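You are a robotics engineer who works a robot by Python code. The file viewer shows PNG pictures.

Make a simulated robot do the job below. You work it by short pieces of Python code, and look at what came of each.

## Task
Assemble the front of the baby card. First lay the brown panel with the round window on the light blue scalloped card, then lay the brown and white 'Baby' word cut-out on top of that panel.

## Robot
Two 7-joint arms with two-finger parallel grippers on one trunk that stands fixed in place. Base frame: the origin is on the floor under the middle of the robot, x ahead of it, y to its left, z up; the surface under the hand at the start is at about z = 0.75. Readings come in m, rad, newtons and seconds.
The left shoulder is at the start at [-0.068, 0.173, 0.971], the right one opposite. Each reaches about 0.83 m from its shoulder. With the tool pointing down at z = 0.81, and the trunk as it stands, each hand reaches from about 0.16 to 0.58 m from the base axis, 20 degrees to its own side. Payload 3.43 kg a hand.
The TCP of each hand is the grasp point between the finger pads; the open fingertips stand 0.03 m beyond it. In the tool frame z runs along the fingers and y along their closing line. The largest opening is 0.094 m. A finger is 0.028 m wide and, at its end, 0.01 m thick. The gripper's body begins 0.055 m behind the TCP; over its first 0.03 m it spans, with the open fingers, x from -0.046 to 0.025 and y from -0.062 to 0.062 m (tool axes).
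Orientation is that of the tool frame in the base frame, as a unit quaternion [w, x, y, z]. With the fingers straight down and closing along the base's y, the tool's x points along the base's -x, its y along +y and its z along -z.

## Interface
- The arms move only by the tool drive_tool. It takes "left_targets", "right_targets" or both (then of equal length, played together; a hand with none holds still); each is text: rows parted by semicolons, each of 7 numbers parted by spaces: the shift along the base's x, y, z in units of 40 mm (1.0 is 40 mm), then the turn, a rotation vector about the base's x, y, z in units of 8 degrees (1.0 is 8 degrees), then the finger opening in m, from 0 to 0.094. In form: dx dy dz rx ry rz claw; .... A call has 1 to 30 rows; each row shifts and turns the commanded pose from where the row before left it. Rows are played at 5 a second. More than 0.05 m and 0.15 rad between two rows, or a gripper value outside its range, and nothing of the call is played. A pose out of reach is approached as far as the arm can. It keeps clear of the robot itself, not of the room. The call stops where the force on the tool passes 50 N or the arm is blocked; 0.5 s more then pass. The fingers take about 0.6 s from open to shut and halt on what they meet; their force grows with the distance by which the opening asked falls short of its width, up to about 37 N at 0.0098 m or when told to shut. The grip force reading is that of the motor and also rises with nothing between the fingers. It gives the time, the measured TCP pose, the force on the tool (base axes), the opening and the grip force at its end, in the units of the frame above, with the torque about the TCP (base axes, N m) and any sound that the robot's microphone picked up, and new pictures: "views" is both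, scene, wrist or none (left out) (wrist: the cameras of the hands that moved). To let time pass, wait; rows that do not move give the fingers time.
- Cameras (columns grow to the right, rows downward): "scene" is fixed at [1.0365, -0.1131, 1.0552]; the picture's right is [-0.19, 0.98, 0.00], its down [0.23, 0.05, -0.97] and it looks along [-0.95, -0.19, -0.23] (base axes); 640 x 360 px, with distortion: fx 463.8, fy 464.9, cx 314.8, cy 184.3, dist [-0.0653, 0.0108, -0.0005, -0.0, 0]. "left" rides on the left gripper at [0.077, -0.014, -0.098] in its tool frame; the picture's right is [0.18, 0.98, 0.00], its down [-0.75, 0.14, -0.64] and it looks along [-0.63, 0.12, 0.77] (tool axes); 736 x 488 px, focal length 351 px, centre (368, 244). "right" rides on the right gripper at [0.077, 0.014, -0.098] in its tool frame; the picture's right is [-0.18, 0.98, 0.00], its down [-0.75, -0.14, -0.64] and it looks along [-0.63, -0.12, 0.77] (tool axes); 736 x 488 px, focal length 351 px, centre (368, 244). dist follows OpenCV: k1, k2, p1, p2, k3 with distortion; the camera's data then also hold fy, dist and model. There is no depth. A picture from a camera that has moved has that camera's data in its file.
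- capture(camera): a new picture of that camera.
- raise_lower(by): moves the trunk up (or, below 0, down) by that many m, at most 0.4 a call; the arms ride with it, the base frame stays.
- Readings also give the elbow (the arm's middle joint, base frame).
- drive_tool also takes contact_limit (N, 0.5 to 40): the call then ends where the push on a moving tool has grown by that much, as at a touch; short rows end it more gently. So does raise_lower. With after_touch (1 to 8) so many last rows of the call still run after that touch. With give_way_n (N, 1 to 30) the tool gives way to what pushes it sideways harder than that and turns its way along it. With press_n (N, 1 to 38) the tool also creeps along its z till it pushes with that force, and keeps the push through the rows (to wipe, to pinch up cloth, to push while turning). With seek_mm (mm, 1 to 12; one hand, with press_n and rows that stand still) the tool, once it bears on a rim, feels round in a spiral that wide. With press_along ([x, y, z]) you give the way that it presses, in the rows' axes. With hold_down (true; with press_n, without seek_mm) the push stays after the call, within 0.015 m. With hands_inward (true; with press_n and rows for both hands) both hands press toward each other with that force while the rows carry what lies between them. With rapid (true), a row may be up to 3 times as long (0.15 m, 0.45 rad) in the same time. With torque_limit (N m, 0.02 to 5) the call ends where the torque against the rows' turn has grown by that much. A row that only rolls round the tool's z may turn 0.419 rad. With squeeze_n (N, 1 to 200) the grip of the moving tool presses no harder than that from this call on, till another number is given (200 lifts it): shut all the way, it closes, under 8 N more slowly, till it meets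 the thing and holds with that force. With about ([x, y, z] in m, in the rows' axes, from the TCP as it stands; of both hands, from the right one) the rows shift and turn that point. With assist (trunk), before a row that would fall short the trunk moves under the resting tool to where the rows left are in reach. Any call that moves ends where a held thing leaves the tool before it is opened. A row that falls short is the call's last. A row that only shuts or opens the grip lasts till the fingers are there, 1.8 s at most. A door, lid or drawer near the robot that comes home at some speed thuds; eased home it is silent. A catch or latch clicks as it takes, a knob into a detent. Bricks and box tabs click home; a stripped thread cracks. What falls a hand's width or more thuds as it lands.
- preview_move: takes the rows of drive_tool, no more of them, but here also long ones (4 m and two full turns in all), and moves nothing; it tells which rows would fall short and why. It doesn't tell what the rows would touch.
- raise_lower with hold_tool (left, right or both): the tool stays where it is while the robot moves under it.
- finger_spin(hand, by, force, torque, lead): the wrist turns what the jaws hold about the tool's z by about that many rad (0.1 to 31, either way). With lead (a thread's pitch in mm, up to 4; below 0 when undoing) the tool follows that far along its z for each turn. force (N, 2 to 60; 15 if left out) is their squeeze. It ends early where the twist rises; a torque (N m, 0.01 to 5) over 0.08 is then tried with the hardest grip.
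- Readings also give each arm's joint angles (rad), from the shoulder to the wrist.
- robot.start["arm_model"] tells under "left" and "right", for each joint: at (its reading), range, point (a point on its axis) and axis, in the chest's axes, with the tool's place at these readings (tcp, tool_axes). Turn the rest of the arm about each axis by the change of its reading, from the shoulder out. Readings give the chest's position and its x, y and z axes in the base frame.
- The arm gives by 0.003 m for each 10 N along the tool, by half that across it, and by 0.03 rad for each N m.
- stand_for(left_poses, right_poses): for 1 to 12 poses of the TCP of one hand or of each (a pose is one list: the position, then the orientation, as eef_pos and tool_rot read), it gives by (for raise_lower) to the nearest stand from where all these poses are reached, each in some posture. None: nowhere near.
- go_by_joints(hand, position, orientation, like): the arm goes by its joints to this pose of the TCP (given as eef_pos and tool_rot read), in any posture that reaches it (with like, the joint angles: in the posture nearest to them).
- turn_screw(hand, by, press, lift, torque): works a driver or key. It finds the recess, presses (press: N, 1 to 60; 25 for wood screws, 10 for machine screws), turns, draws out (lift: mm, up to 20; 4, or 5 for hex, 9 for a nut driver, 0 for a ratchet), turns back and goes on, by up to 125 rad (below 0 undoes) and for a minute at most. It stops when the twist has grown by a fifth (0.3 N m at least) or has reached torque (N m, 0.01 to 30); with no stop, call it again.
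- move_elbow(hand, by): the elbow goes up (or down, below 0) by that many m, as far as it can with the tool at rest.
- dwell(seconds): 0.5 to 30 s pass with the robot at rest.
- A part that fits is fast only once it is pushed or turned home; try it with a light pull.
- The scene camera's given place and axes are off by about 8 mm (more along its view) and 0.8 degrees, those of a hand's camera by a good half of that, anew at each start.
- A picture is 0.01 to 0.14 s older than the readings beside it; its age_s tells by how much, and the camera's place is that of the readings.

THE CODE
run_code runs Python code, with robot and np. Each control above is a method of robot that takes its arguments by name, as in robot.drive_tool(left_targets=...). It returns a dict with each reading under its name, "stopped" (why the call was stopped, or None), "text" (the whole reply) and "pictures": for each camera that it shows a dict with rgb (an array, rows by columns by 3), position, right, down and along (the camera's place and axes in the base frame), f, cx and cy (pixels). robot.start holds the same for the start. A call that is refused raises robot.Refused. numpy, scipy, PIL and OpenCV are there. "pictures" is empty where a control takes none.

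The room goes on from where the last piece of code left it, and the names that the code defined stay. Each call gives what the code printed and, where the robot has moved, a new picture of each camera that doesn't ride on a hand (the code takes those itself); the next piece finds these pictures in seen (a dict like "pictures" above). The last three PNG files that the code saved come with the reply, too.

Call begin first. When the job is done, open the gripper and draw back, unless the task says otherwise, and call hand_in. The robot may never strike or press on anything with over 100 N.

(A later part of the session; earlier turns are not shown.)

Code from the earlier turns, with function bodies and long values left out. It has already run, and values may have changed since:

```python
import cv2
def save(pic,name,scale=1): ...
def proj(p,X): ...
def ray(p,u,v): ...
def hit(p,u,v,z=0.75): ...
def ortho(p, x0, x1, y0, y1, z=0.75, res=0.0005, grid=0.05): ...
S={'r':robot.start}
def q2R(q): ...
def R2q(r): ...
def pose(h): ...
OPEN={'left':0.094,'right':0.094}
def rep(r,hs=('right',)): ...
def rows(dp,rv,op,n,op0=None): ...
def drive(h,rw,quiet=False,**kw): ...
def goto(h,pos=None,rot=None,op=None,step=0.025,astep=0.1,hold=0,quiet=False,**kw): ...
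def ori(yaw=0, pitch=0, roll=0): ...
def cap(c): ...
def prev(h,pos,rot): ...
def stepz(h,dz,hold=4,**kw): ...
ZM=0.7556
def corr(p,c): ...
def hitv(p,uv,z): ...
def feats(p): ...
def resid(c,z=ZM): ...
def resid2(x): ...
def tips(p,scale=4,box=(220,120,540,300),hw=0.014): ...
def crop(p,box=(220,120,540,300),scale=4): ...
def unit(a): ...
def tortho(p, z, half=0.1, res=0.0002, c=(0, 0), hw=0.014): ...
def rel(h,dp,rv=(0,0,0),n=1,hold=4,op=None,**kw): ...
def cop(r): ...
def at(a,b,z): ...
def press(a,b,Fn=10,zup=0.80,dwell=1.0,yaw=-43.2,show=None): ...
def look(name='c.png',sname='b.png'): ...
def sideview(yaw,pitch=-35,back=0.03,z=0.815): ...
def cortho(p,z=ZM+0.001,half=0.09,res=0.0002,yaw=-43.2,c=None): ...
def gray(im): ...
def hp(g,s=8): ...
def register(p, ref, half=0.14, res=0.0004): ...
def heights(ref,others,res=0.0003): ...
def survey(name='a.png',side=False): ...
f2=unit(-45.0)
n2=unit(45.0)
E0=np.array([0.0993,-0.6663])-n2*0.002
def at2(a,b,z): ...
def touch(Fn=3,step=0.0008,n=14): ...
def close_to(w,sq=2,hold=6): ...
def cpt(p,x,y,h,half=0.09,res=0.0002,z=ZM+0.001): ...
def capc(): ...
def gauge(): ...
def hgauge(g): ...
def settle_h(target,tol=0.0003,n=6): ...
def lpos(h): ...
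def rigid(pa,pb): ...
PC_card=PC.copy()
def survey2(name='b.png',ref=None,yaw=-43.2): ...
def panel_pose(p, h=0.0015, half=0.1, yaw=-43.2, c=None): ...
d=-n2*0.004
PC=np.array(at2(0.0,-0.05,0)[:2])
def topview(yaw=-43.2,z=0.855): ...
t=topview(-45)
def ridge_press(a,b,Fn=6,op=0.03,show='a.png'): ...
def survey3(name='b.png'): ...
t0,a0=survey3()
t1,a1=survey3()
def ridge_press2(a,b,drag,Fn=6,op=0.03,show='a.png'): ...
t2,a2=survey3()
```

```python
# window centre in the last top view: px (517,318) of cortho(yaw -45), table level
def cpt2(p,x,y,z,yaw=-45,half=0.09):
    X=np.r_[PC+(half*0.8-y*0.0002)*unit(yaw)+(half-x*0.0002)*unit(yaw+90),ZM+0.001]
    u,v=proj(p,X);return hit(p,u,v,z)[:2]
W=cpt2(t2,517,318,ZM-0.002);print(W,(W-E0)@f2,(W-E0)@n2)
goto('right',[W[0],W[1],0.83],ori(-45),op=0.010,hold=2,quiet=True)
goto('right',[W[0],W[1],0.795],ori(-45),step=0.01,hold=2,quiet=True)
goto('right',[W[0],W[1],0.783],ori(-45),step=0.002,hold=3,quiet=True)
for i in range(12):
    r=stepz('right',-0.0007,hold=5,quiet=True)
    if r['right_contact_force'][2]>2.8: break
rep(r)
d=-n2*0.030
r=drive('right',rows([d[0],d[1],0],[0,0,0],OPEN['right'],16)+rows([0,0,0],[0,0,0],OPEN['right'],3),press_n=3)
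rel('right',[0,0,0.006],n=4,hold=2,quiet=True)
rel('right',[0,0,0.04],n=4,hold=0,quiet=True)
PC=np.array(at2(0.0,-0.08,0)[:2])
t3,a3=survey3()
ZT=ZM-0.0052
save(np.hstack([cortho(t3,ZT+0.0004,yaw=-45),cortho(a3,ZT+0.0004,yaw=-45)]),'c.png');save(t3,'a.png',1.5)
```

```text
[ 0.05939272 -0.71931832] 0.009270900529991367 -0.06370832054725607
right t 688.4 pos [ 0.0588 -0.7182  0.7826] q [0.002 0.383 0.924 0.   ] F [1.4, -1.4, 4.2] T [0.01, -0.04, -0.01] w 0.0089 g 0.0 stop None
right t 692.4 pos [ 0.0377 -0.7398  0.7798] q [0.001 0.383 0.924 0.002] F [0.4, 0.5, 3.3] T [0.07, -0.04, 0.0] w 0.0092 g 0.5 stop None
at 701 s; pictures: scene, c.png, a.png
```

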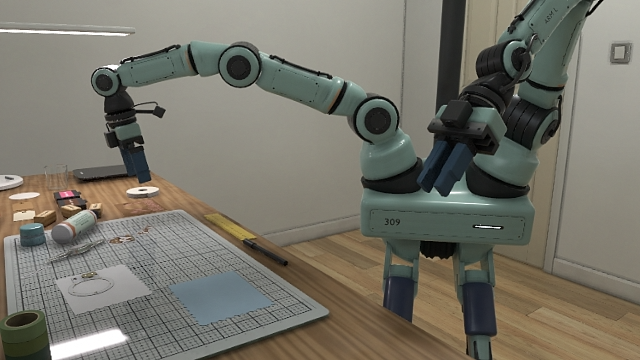

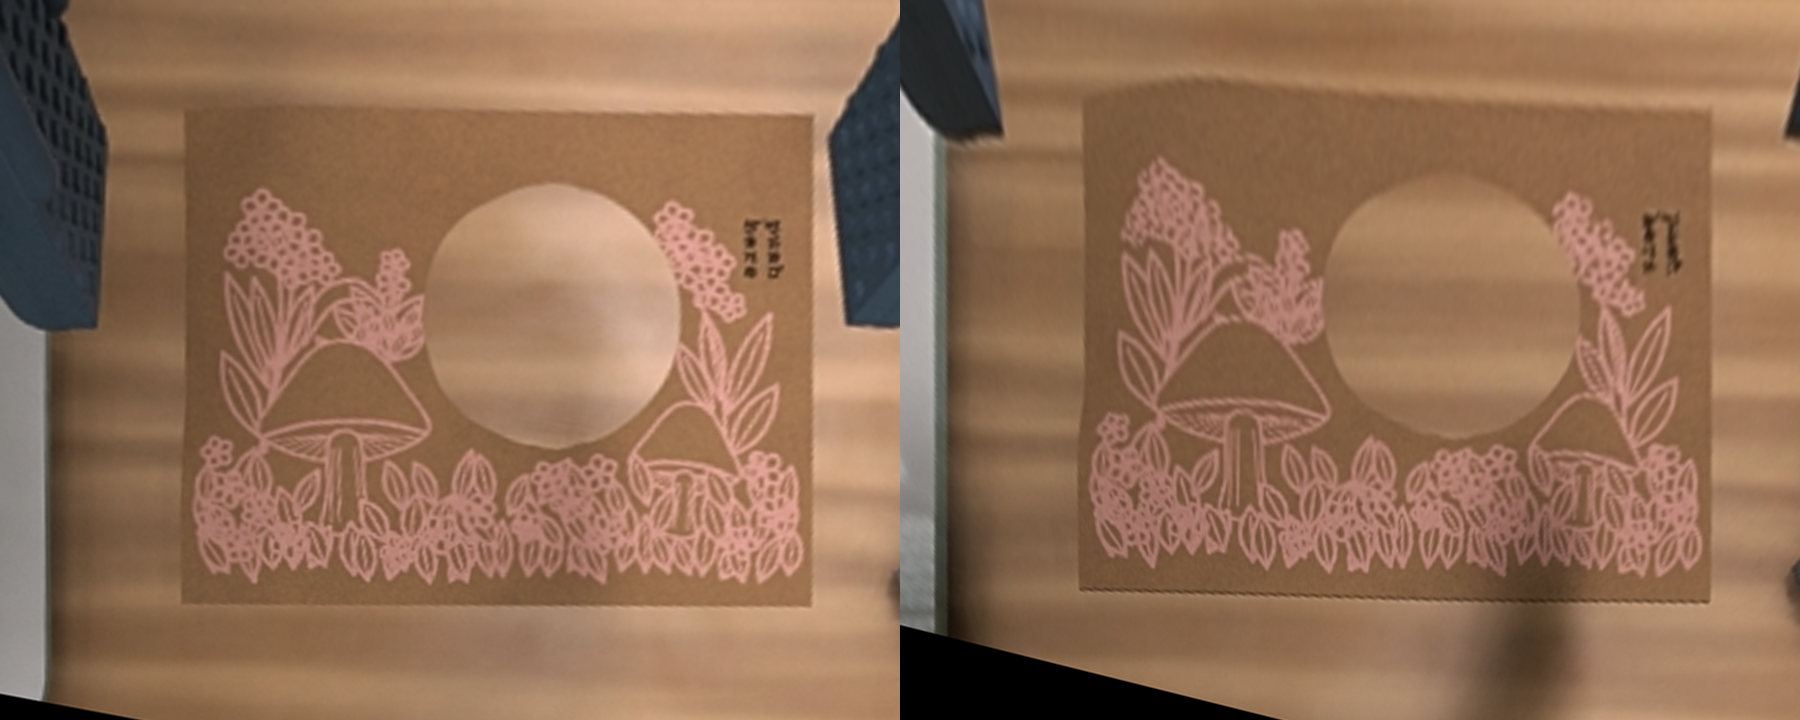

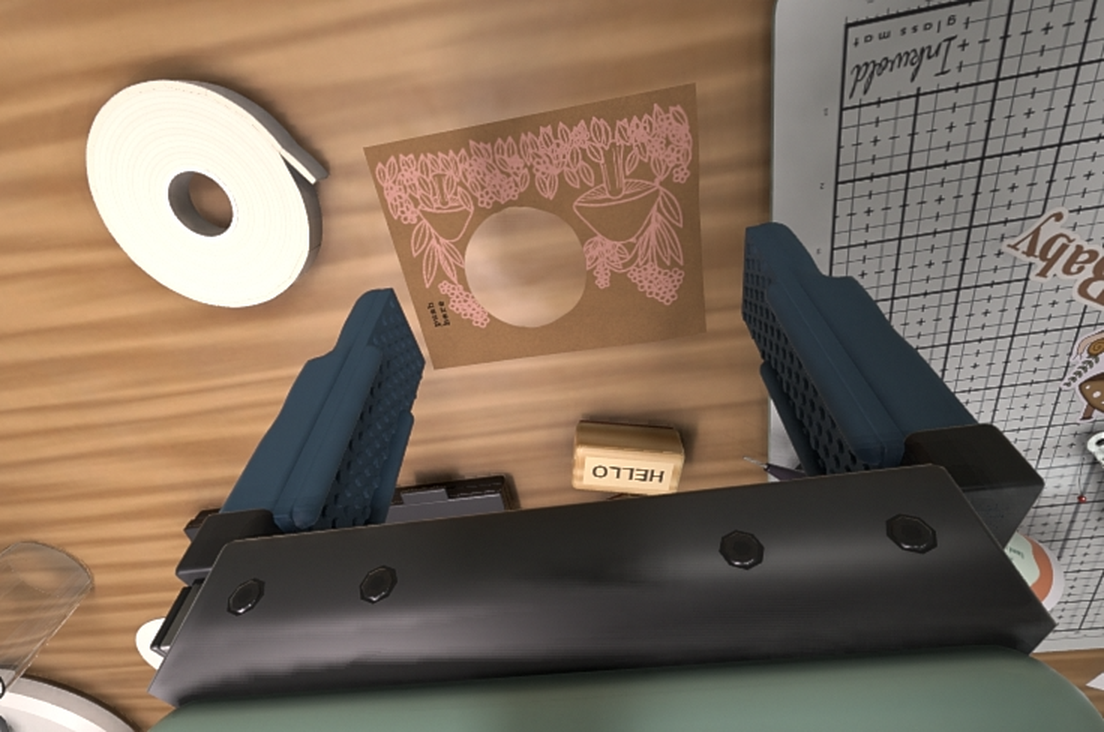

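```python
print(pose('right'), pose('left'), OPEN, PC, PC_card)
```

```text
(array([ 0.0461, -0.7249,  0.8565]), Rotation.from_matrix(array([[-0.69487122,  0.70449081, -0.14438384],
                            [ 0.68930093,  0.70971133,  0.14551309],
                            [ 0.20498348,  0.00158894, -0.97876414]]))) (array([ 0.3625, -0.0484,  0.9312]), Rotation.from_matrix(array([[-0.54451821,  0.68054681,  0.49026111],
                            [ 0.5042692 ,  0.7327028 , -0.45701114],
                            [-0.67023316, -0.00162731, -0.74214881]]))) {'left': 0.02, 'right': 0.094} [ 0.04131724 -0.72428276] [ 0.45918056 -0.3592622 ]
at 701 s; pictures: none, as the robot has not moved
```

```python
p=capc()
save(cortho(p,ZT+0.0004,yaw=-45),'a.png')
save(p['rgb'],'b.png')
print(ZT,ZM)
```

```text
0.7504000000000001 0.7556
at 701 s; pictures: a.png, b.png
```

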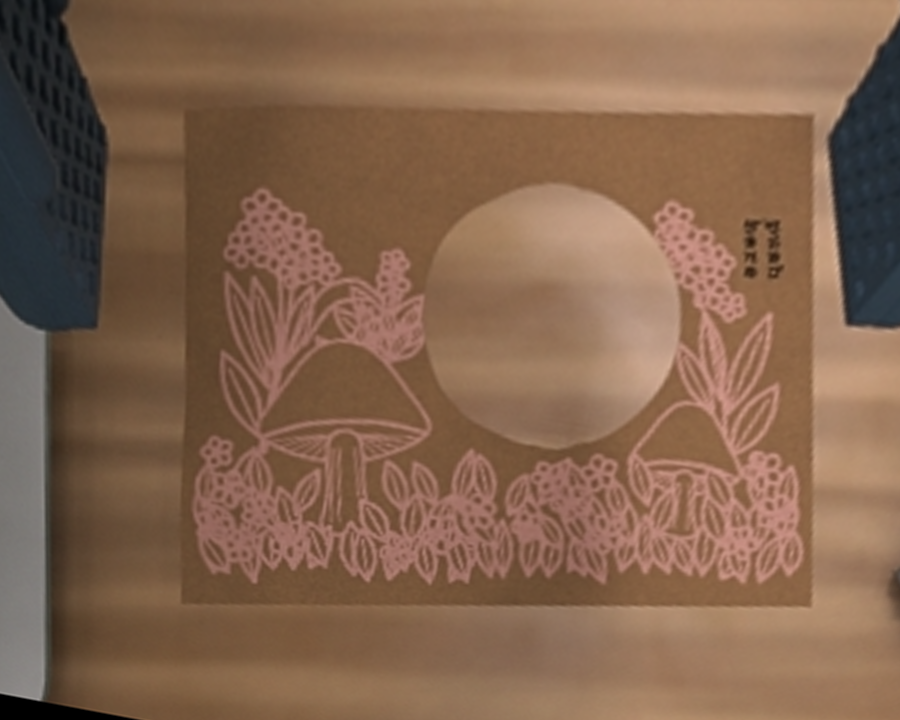

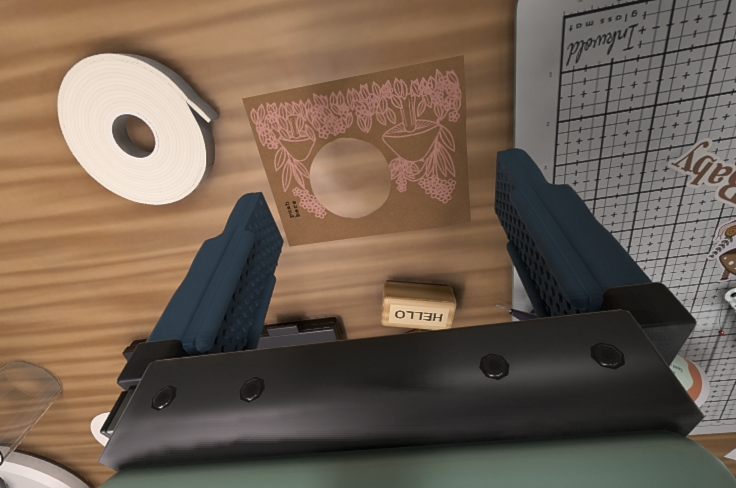

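```python
r=goto('right',at2(0.0088,-0.0540,0.815),ori(-45.3),op=0.058,step=0.012,hold=2)
r=goto('right',at2(0.0088,-0.0540,0.790),ori(-45.3),op=0.058,step=0.008,hold=4)
p=capc()
save(tortho(p,ZT+0.0004,half=0.09,c=(0,-0.03)),'a.png')
save(tips(p),'b.png')
```

```text
right t 702.8 pos [ 0.0673 -0.7108  0.8143] q [0.    0.385 0.923 0.   ] F [-0.2, 0.4, -0.6] T [-0.02, -0.01, -0.04] w 0.069 g 0.1 stop None
right t 705.2 pos [ 0.0653 -0.7141  0.79  ] q [0.    0.385 0.923 0.   ] F [0.4, -0.3, 1.1] T [0.0, 0.0, -0.01] w 0.0583 g 0.0 stop None
at 705 s; pictures: scene, a.png, b.png
```

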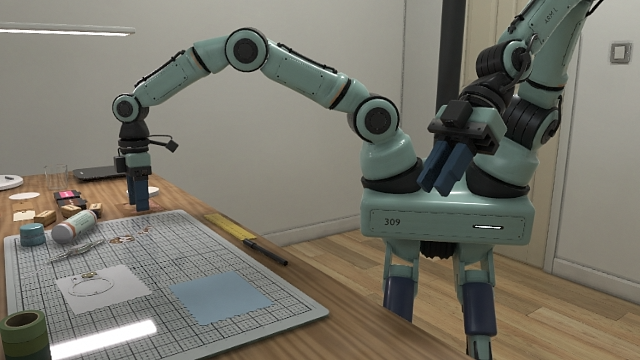

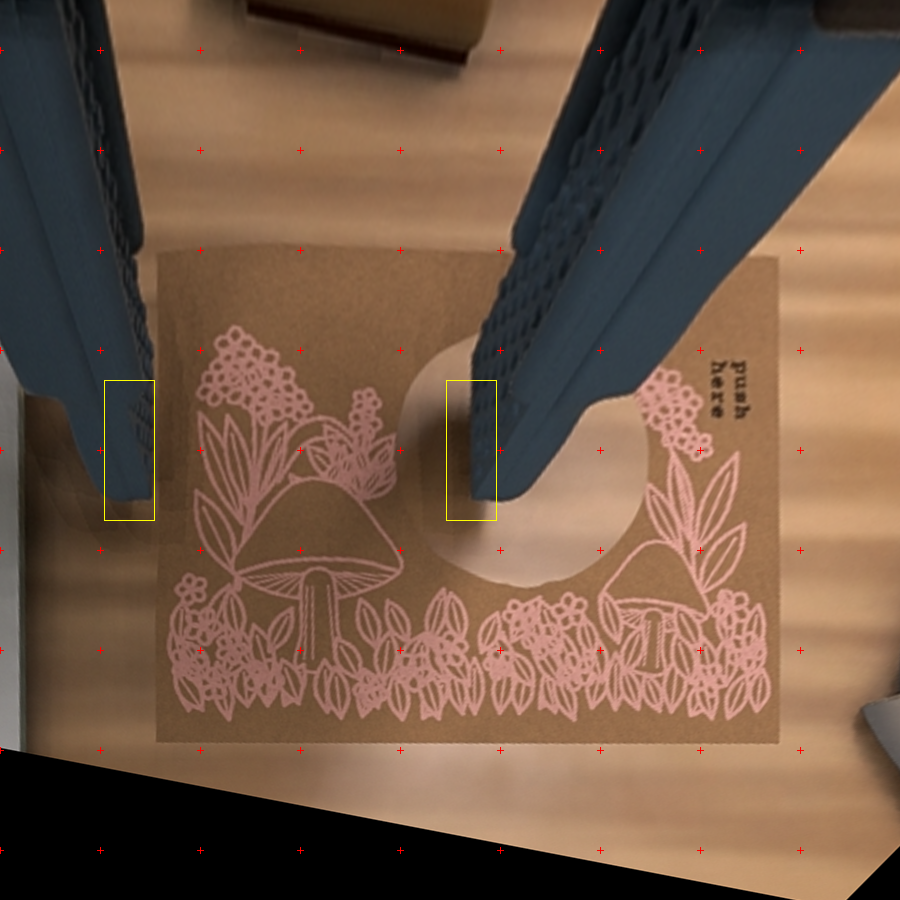

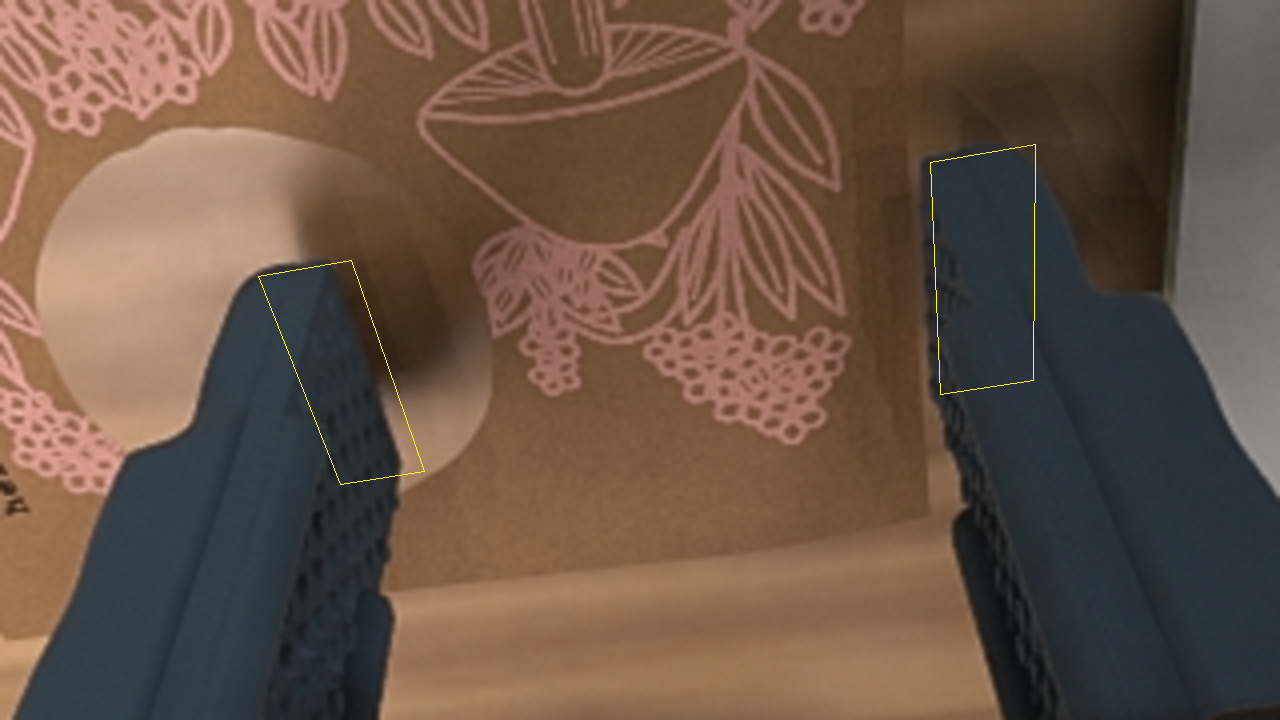

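```python
n3=np.r_[unit(44.7),0]
r=rel('right',n3*0.0022+np.array([0,0,-0.006]),n=2,hold=4)
p=capc()
save(tortho(p,ZT+0.0004,half=0.09,c=(0,-0.03)),'a.png')
save(tips(p),'b.png')
```

```text
right t 706.5 pos [ 0.0649 -0.7124  0.7836] q [0.    0.385 0.923 0.   ] F [-0.1, -0.3, 0.7] T [0.0, 0.0, 0.0] w 0.0583 g 0.0 stop None
at 707 s; pictures: scene, a.png, b.png
```

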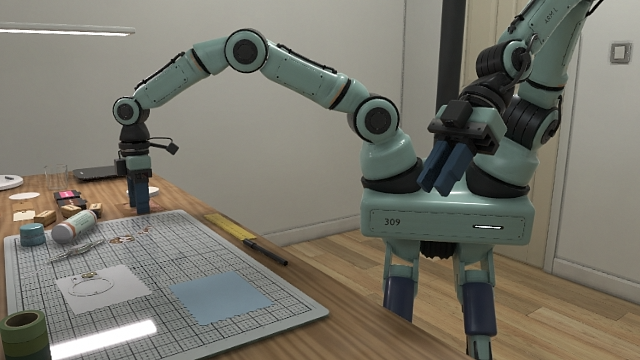

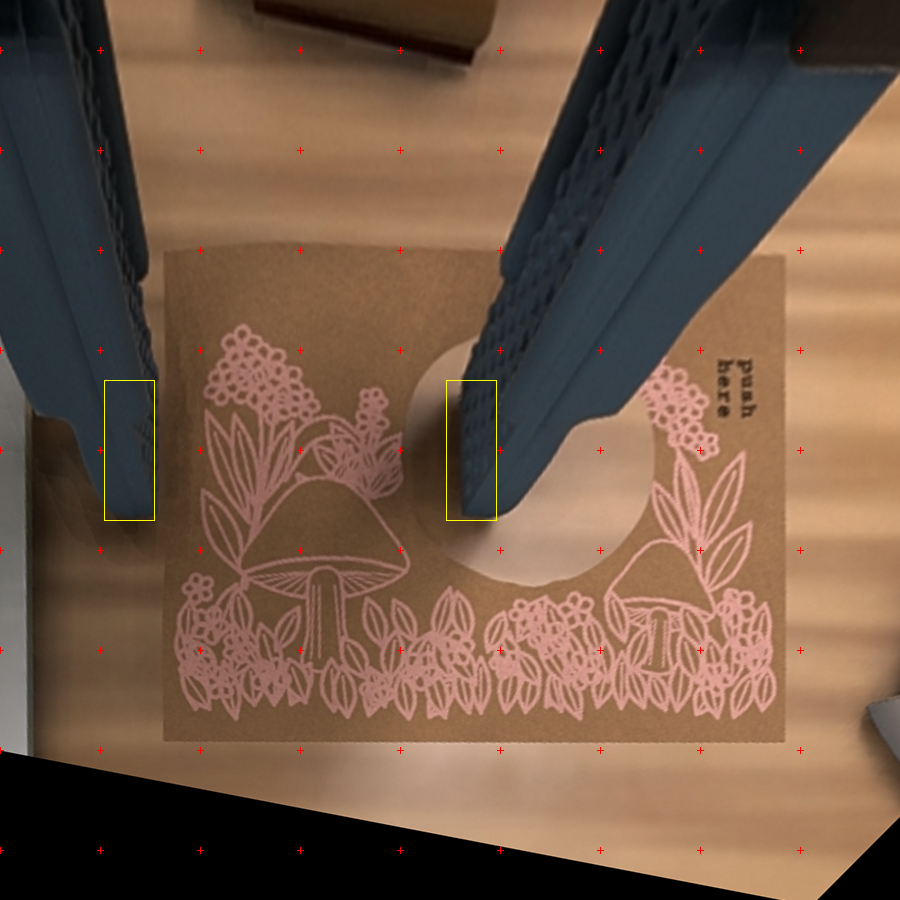

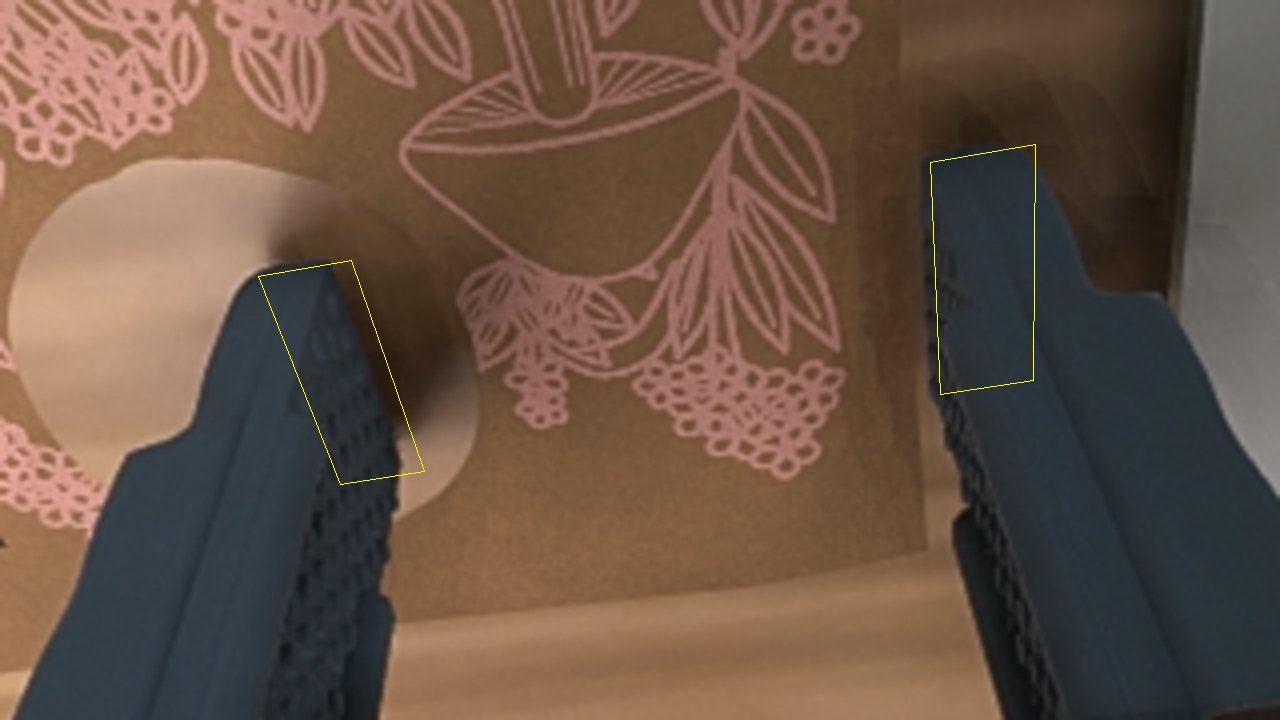

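```python
r=touch(Fn=4,step=0.0008,n=10); cop(r)
r=robot.dwell(seconds=1.0);S['r']=r;rep(r);cop(r)
p=capc(); ref_g=p
save(tortho(p,ZT+0.0004,half=0.09,c=(0,-0.03)),'a.png')
```

```text
right t 713.7 pos [ 0.0665 -0.7124  0.7807] q [0.    0.385 0.923 0.   ] F [1.2, 0.4, 5.0] T [0.02, 0.04, -0.05] w 0.0584 g 0.1 stop None
  Fz 5.0  cop fwd -0.0118 left -0.0097
right t 714.7 pos [ 0.0665 -0.7124  0.7807] q [0.    0.385 0.923 0.   ] F [1.4, 0.7, 4.8] T [0.02, 0.03, -0.03] w 0.0584 g 0.1 stop None
  Fz 4.8  cop fwd -0.0104 left -0.0108
at 715 s; pictures: scene, a.png
```

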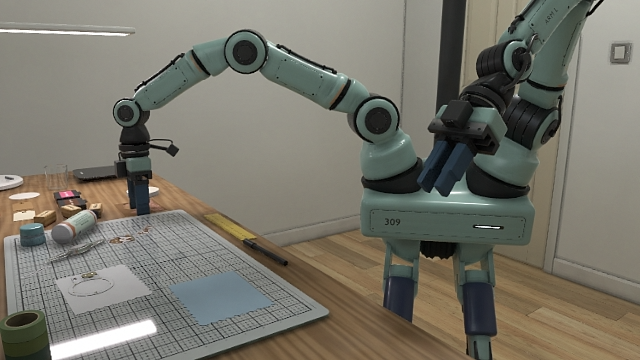

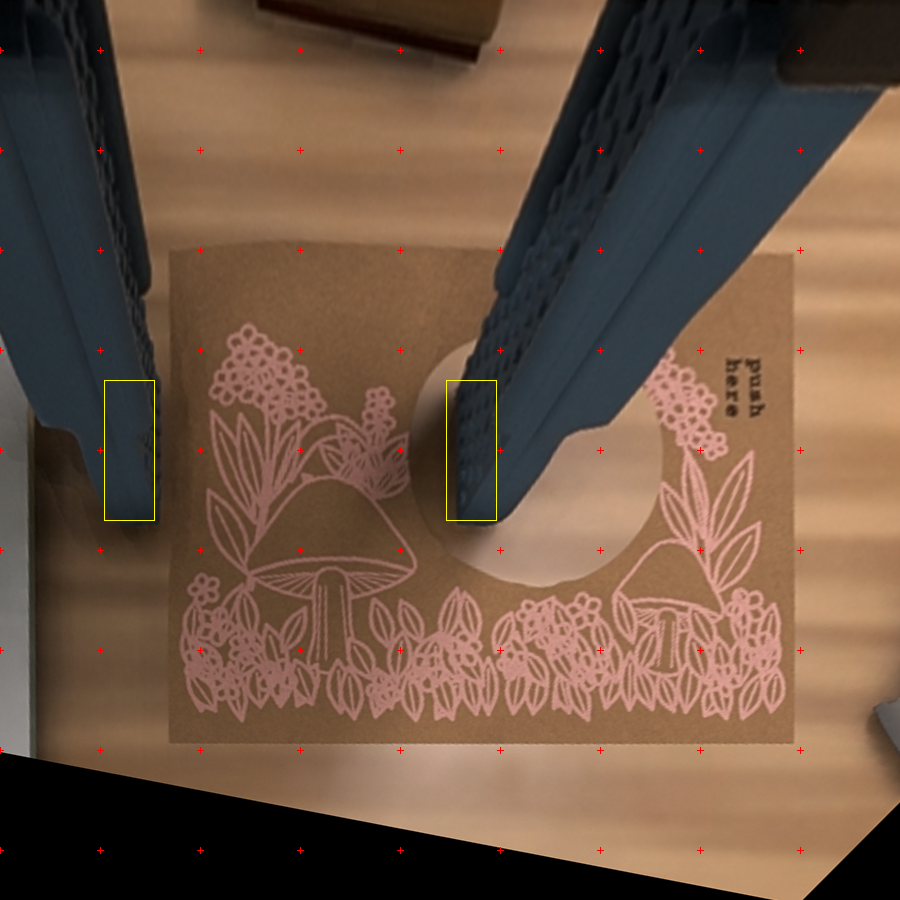

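```python
r=close_to(0.0530,sq=5,hold=6);cop(r)
p=capc()
save(tortho(p,ZT+0.0004,half=0.09,c=(0,-0.03)),'a.png')
save(tips(p),'b.png')
```

```text
right t 716.3 pos [ 0.0662 -0.7125  0.7807] q [0.    0.385 0.923 0.   ] F [0.2, -0.6, 4.2] T [0.08, 0.04, 0.01] w 0.0536 g 2.6 stop None
  Fz 4.2  cop fwd -0.0243 left 0.0086
at 716 s; pictures: scene, a.png, b.png
```

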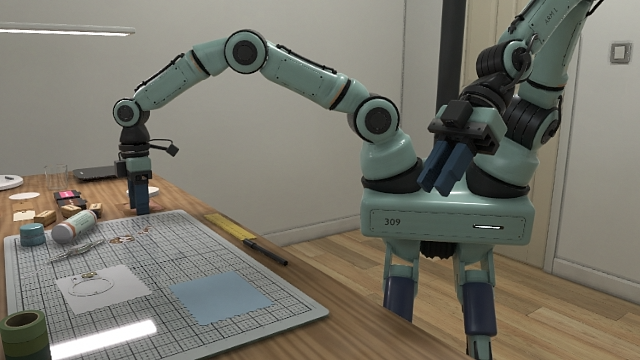

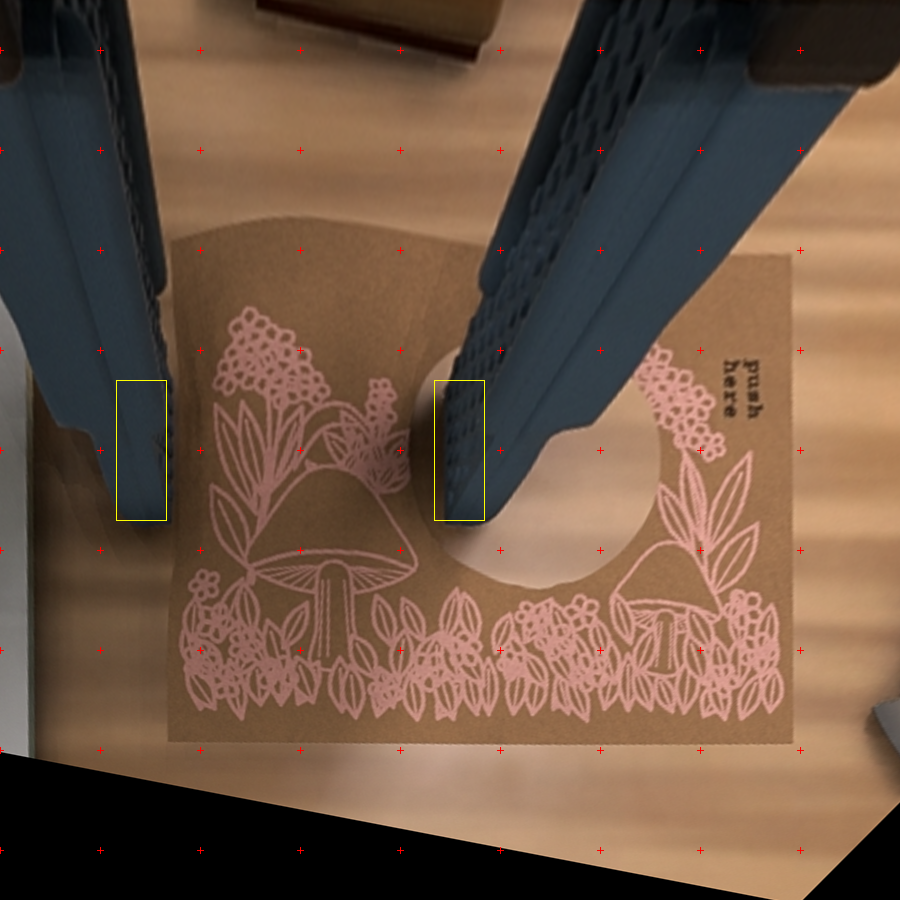

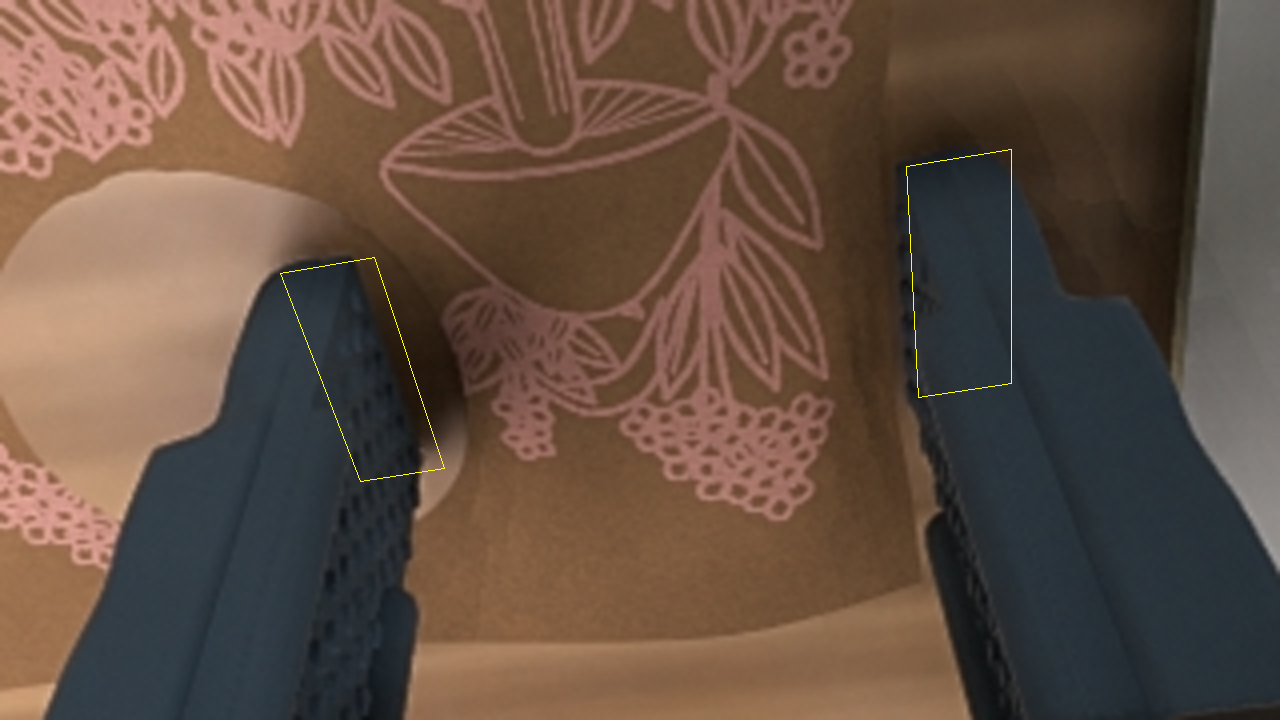

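```python
r=rel('right',[0,0,0.009],n=6,hold=3)
p=capc()
save(tortho(p,ZT+0.0004,half=0.09,c=(0,-0.03)),'a.png')
save(p['rgb'],'b.png')
```

```text
right t 718.2 pos [ 0.0658 -0.7115  0.7844] q [0.    0.385 0.923 0.   ] F [-0.7, 0.3, -0.3] T [0.0, 0.04, 0.02] w 0.0536 g 2.9 stop None
at 718 s; pictures: scene, a.png, b.png
```

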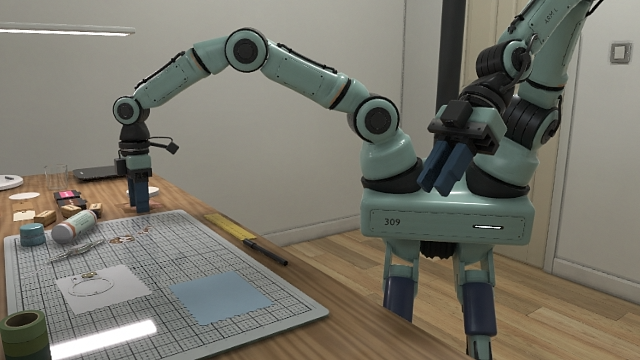

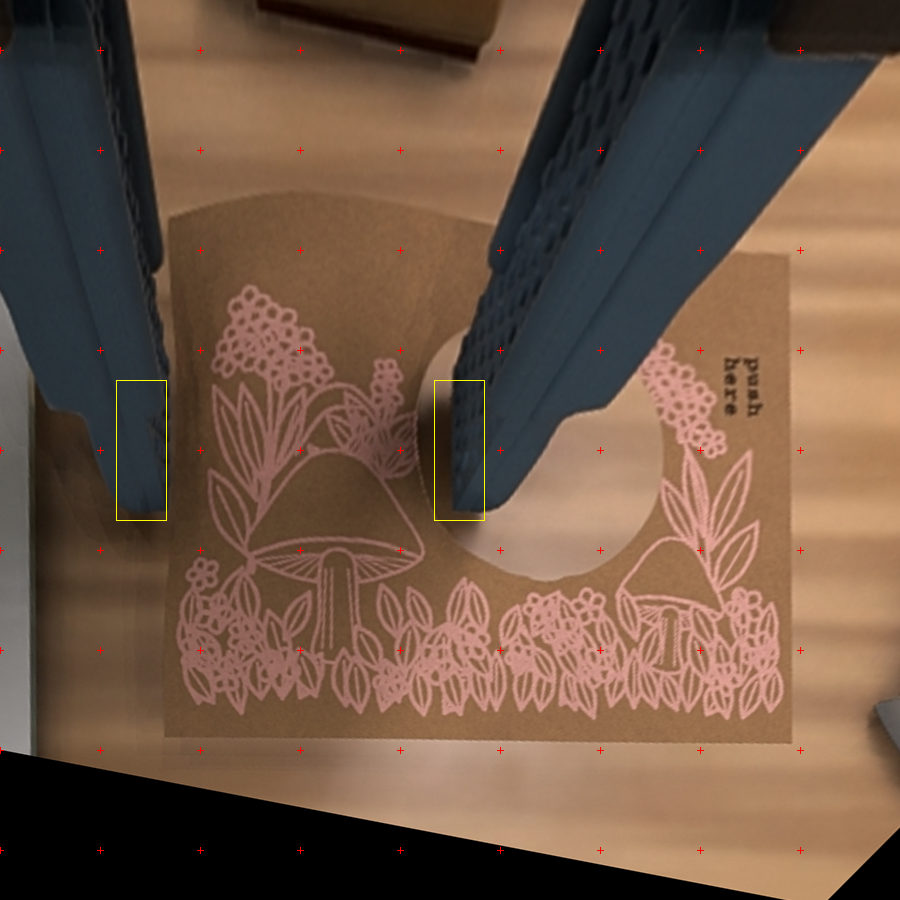

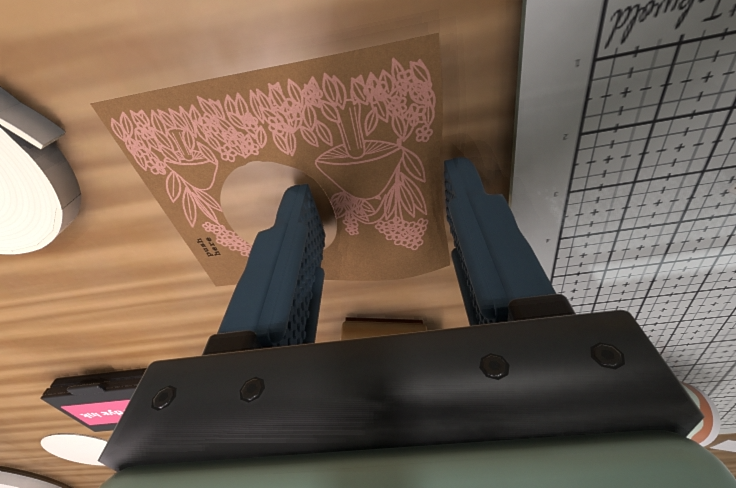

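```python
r=rel('right',[0,0,0.018],n=9,hold=2)
p1=capc()
r=rel('right',[0,0,0.036],n=12,hold=3)
p=capc()
save(p1['rgb'],'a.png')
save(p['rgb'],'b.png')
sc=cap('scene');save(cv2.resize(sc['rgb'][140:240,60:220],None,fx=6,fy=6,interpolation=cv2.INTER_CUBIC),'c.png')
```

```text
right t 720.7 pos [ 0.0683 -0.7111  0.8039] q [0.    0.385 0.923 0.   ] F [-0.5, 0.3, 0.4] T [0.0, -0.01, 0.01] w 0.0536 g 1.8 stop None
right t 723.7 pos [ 0.0659 -0.712   0.8404] q [0.    0.385 0.923 0.   ] F [0.1, -0.3, 0.8] T [-0.01, 0.0, 0.0] w 0.0536 g 2.7 stop None
at 724 s; pictures: scene, a.png, b.png, c.png
```

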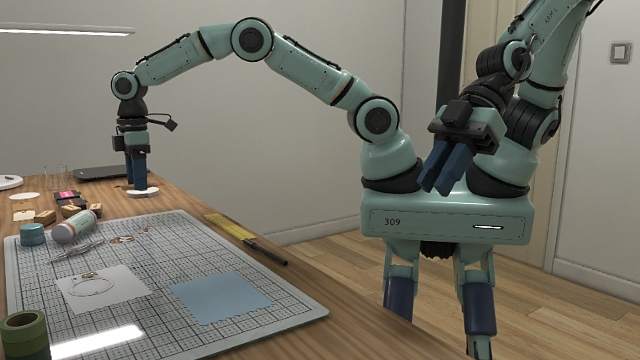

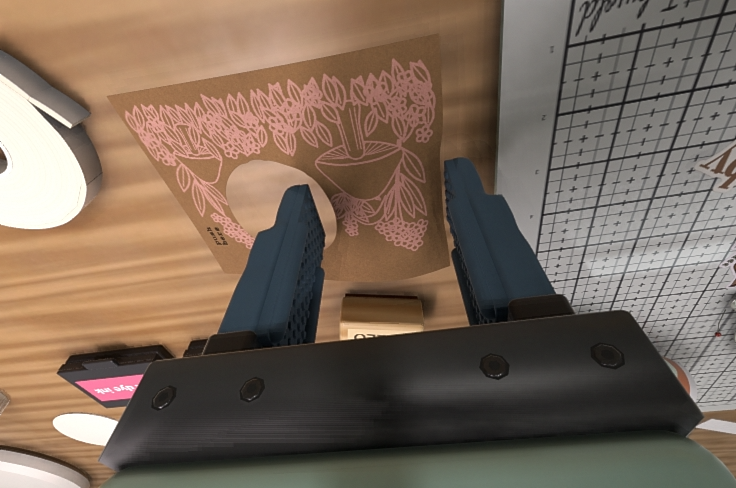

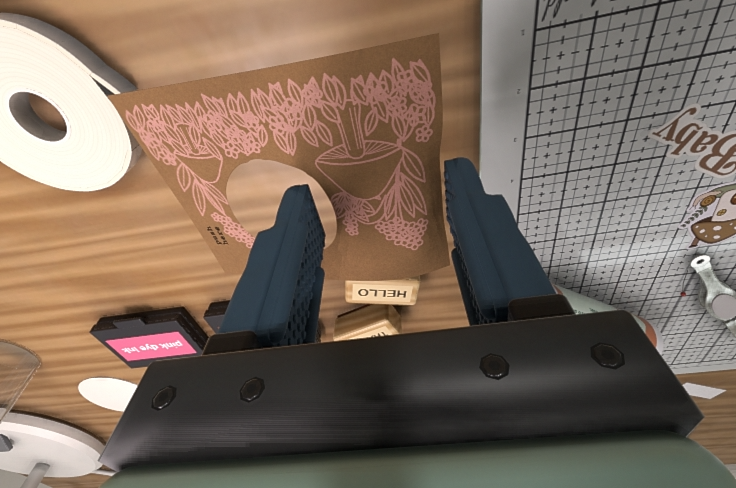

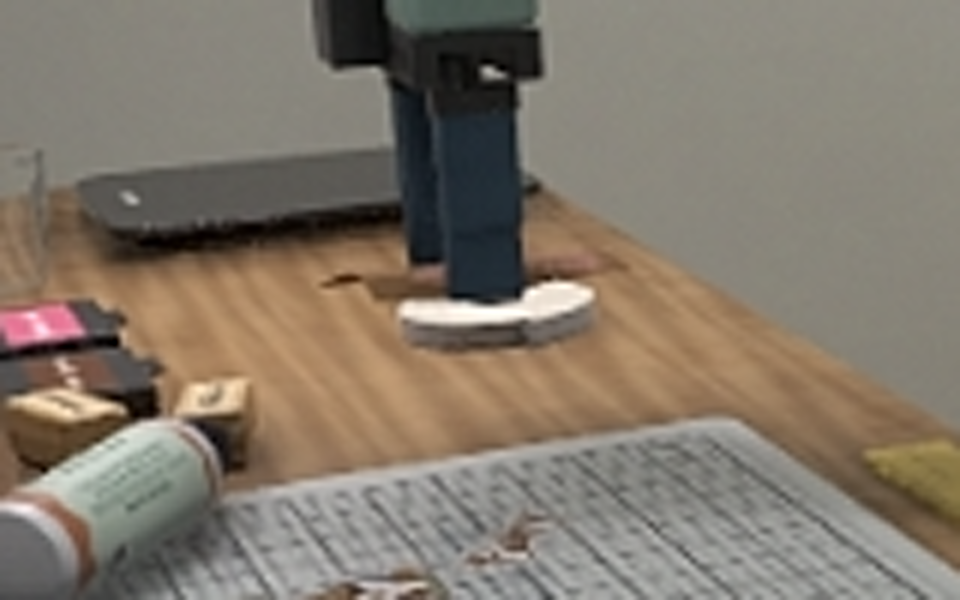

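```python
r=rel('right',[0,0,0.015],n=5,hold=1)
p0,_=pose('right')
tgt=np.array([0.485,-0.340,0.855])
mid=(p0+tgt)/2
r=goto('right',mid,ori(-44.2),step=0.007,hold=2)
p=capc();save(p['rgb'],'a.png')
```

```text
right t 725.1 pos [ 0.0661 -0.712   0.8561] q [0.    0.385 0.923 0.   ] F [-0.3, 1.1, 0.0] T [0.02, 0.01, -0.01] w 0.0536 g 2.3 stop None
right t 731.4 pos [ 0.2191 -0.5774  0.8553] q [ 0.001  0.378  0.926 -0.001] F [-0.3, -0.6, 0.1] T [0.01, 0.0, 0.0] w 0.0536 g 2.5 stop None
right t 734.2 pos [ 0.2758 -0.5267  0.8548] q [ 0.001  0.378  0.926 -0.001] F [0.2, -1.5, -0.8] T [-0.03, 0.03, 0.02] w 0.0536 g 2.1 stop None
at 734 s; pictures: scene, a.png
```

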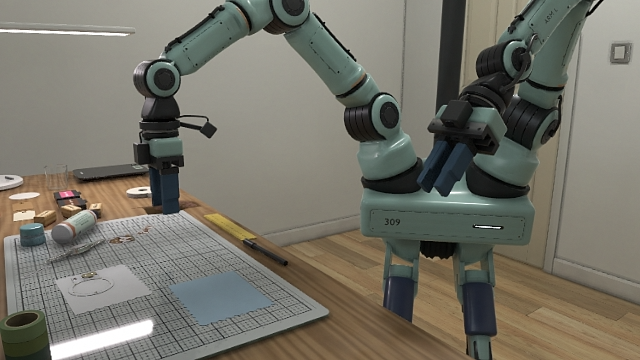

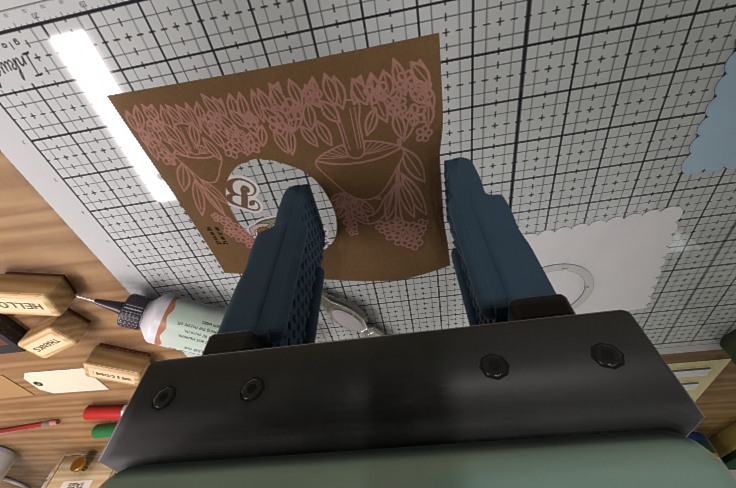

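```python
r=goto('right',tgt,ori(-43.2),step=0.007,hold=4)
PC=PC_card
p=capc();save(p['rgb'],'a.png')
save(cortho(p,ZM+0.0012,half=0.1,yaw=-43.2),'b.png')
```

```text
right t 740.6 pos [ 0.4271 -0.3898  0.8536] q [ 0.     0.37   0.929 -0.001] F [-0.4, -0.7, -0.7] T [0.0, 0.01, 0.03] w 0.0536 g 2.1 stop None
right t 743.7 pos [ 0.4839 -0.3398  0.8549] q [0.004 0.366 0.931 0.001] F [0.4, 0.1, 0.1] T [0.03, 0.01, -0.02] w 0.0536 g 2.1 stop None
at 744 s; pictures: scene, a.png, b.png
```

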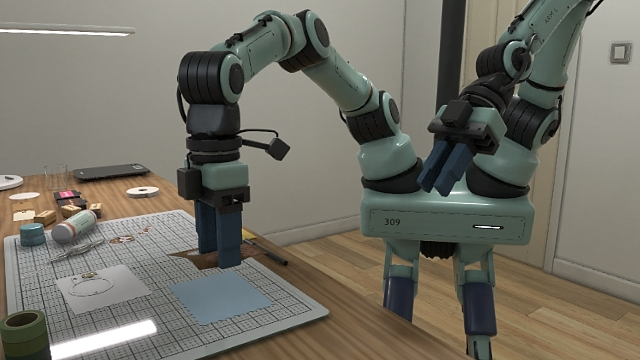

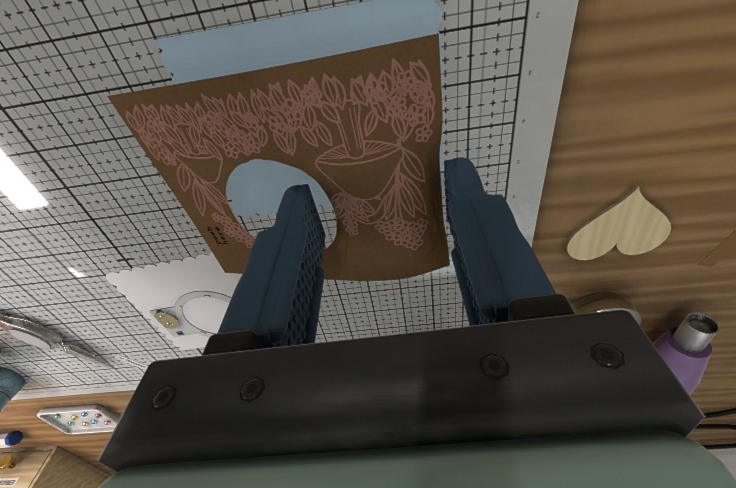

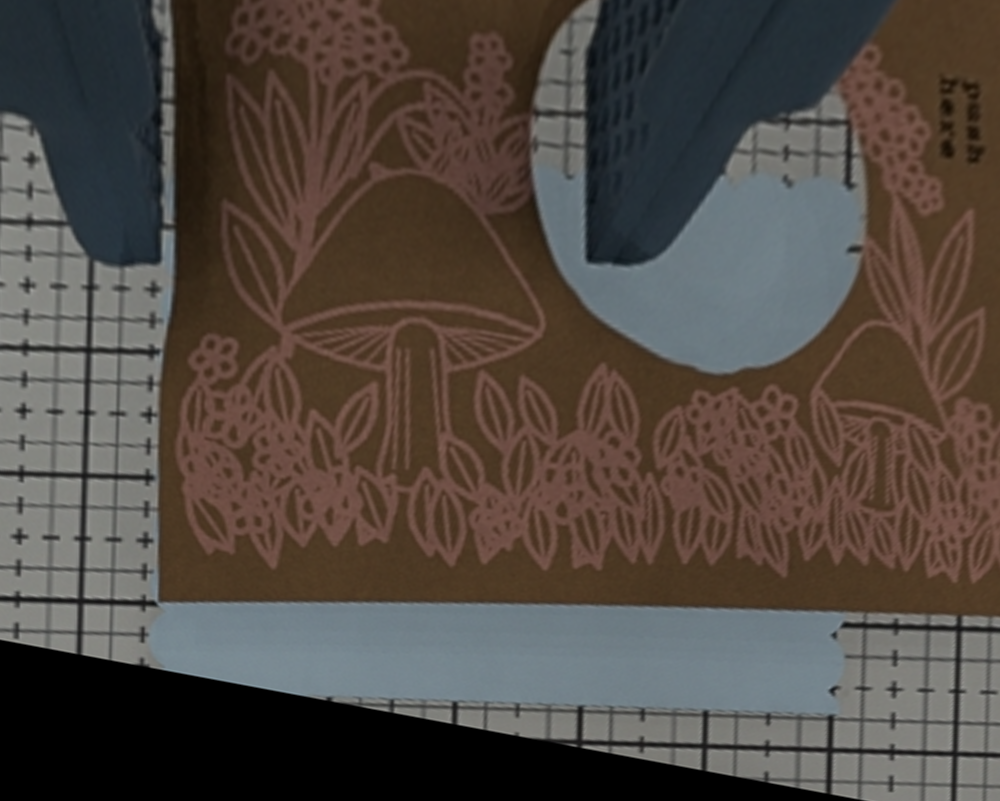

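```python
f_=unit(-43.2);l_=unit(46.8)
CC=np.array(PC[:2])+f_*(-0.0067)+l_*(-0.0008)
fy=unit(-45.1);ly=unit(44.9)
T=CC+fy*0.0096+ly*0.036
print(CC,T)
r=goto('right',[T[0],T[1],0.812],ori(-45.1),step=0.004,hold=4)
p=capc();save(p['rgb'],'a.png')
save(tortho(p,ZM+0.0012,half=0.09,c=(-0.005,-0.036)),'b.png')
sc=cap('scene');save(cv2.resize(sc['rgb'][230:340,140:310],None,fx=6,fy=6,interpolation=cv2.INTER_CUBIC),'c.png')
```

```text
[ 0.45374883 -0.35525891] [ 0.48602543 -0.33664759]
right t 746.8 pos [ 0.4855 -0.3361  0.8123] q [0.    0.381 0.924 0.   ] F [0.8, 0.5, 0.1] T [-0.02, 0.01, 0.0] w 0.0536 g 2.6 stop None
at 747 s; pictures: scene, a.png, b.png, c.png
```

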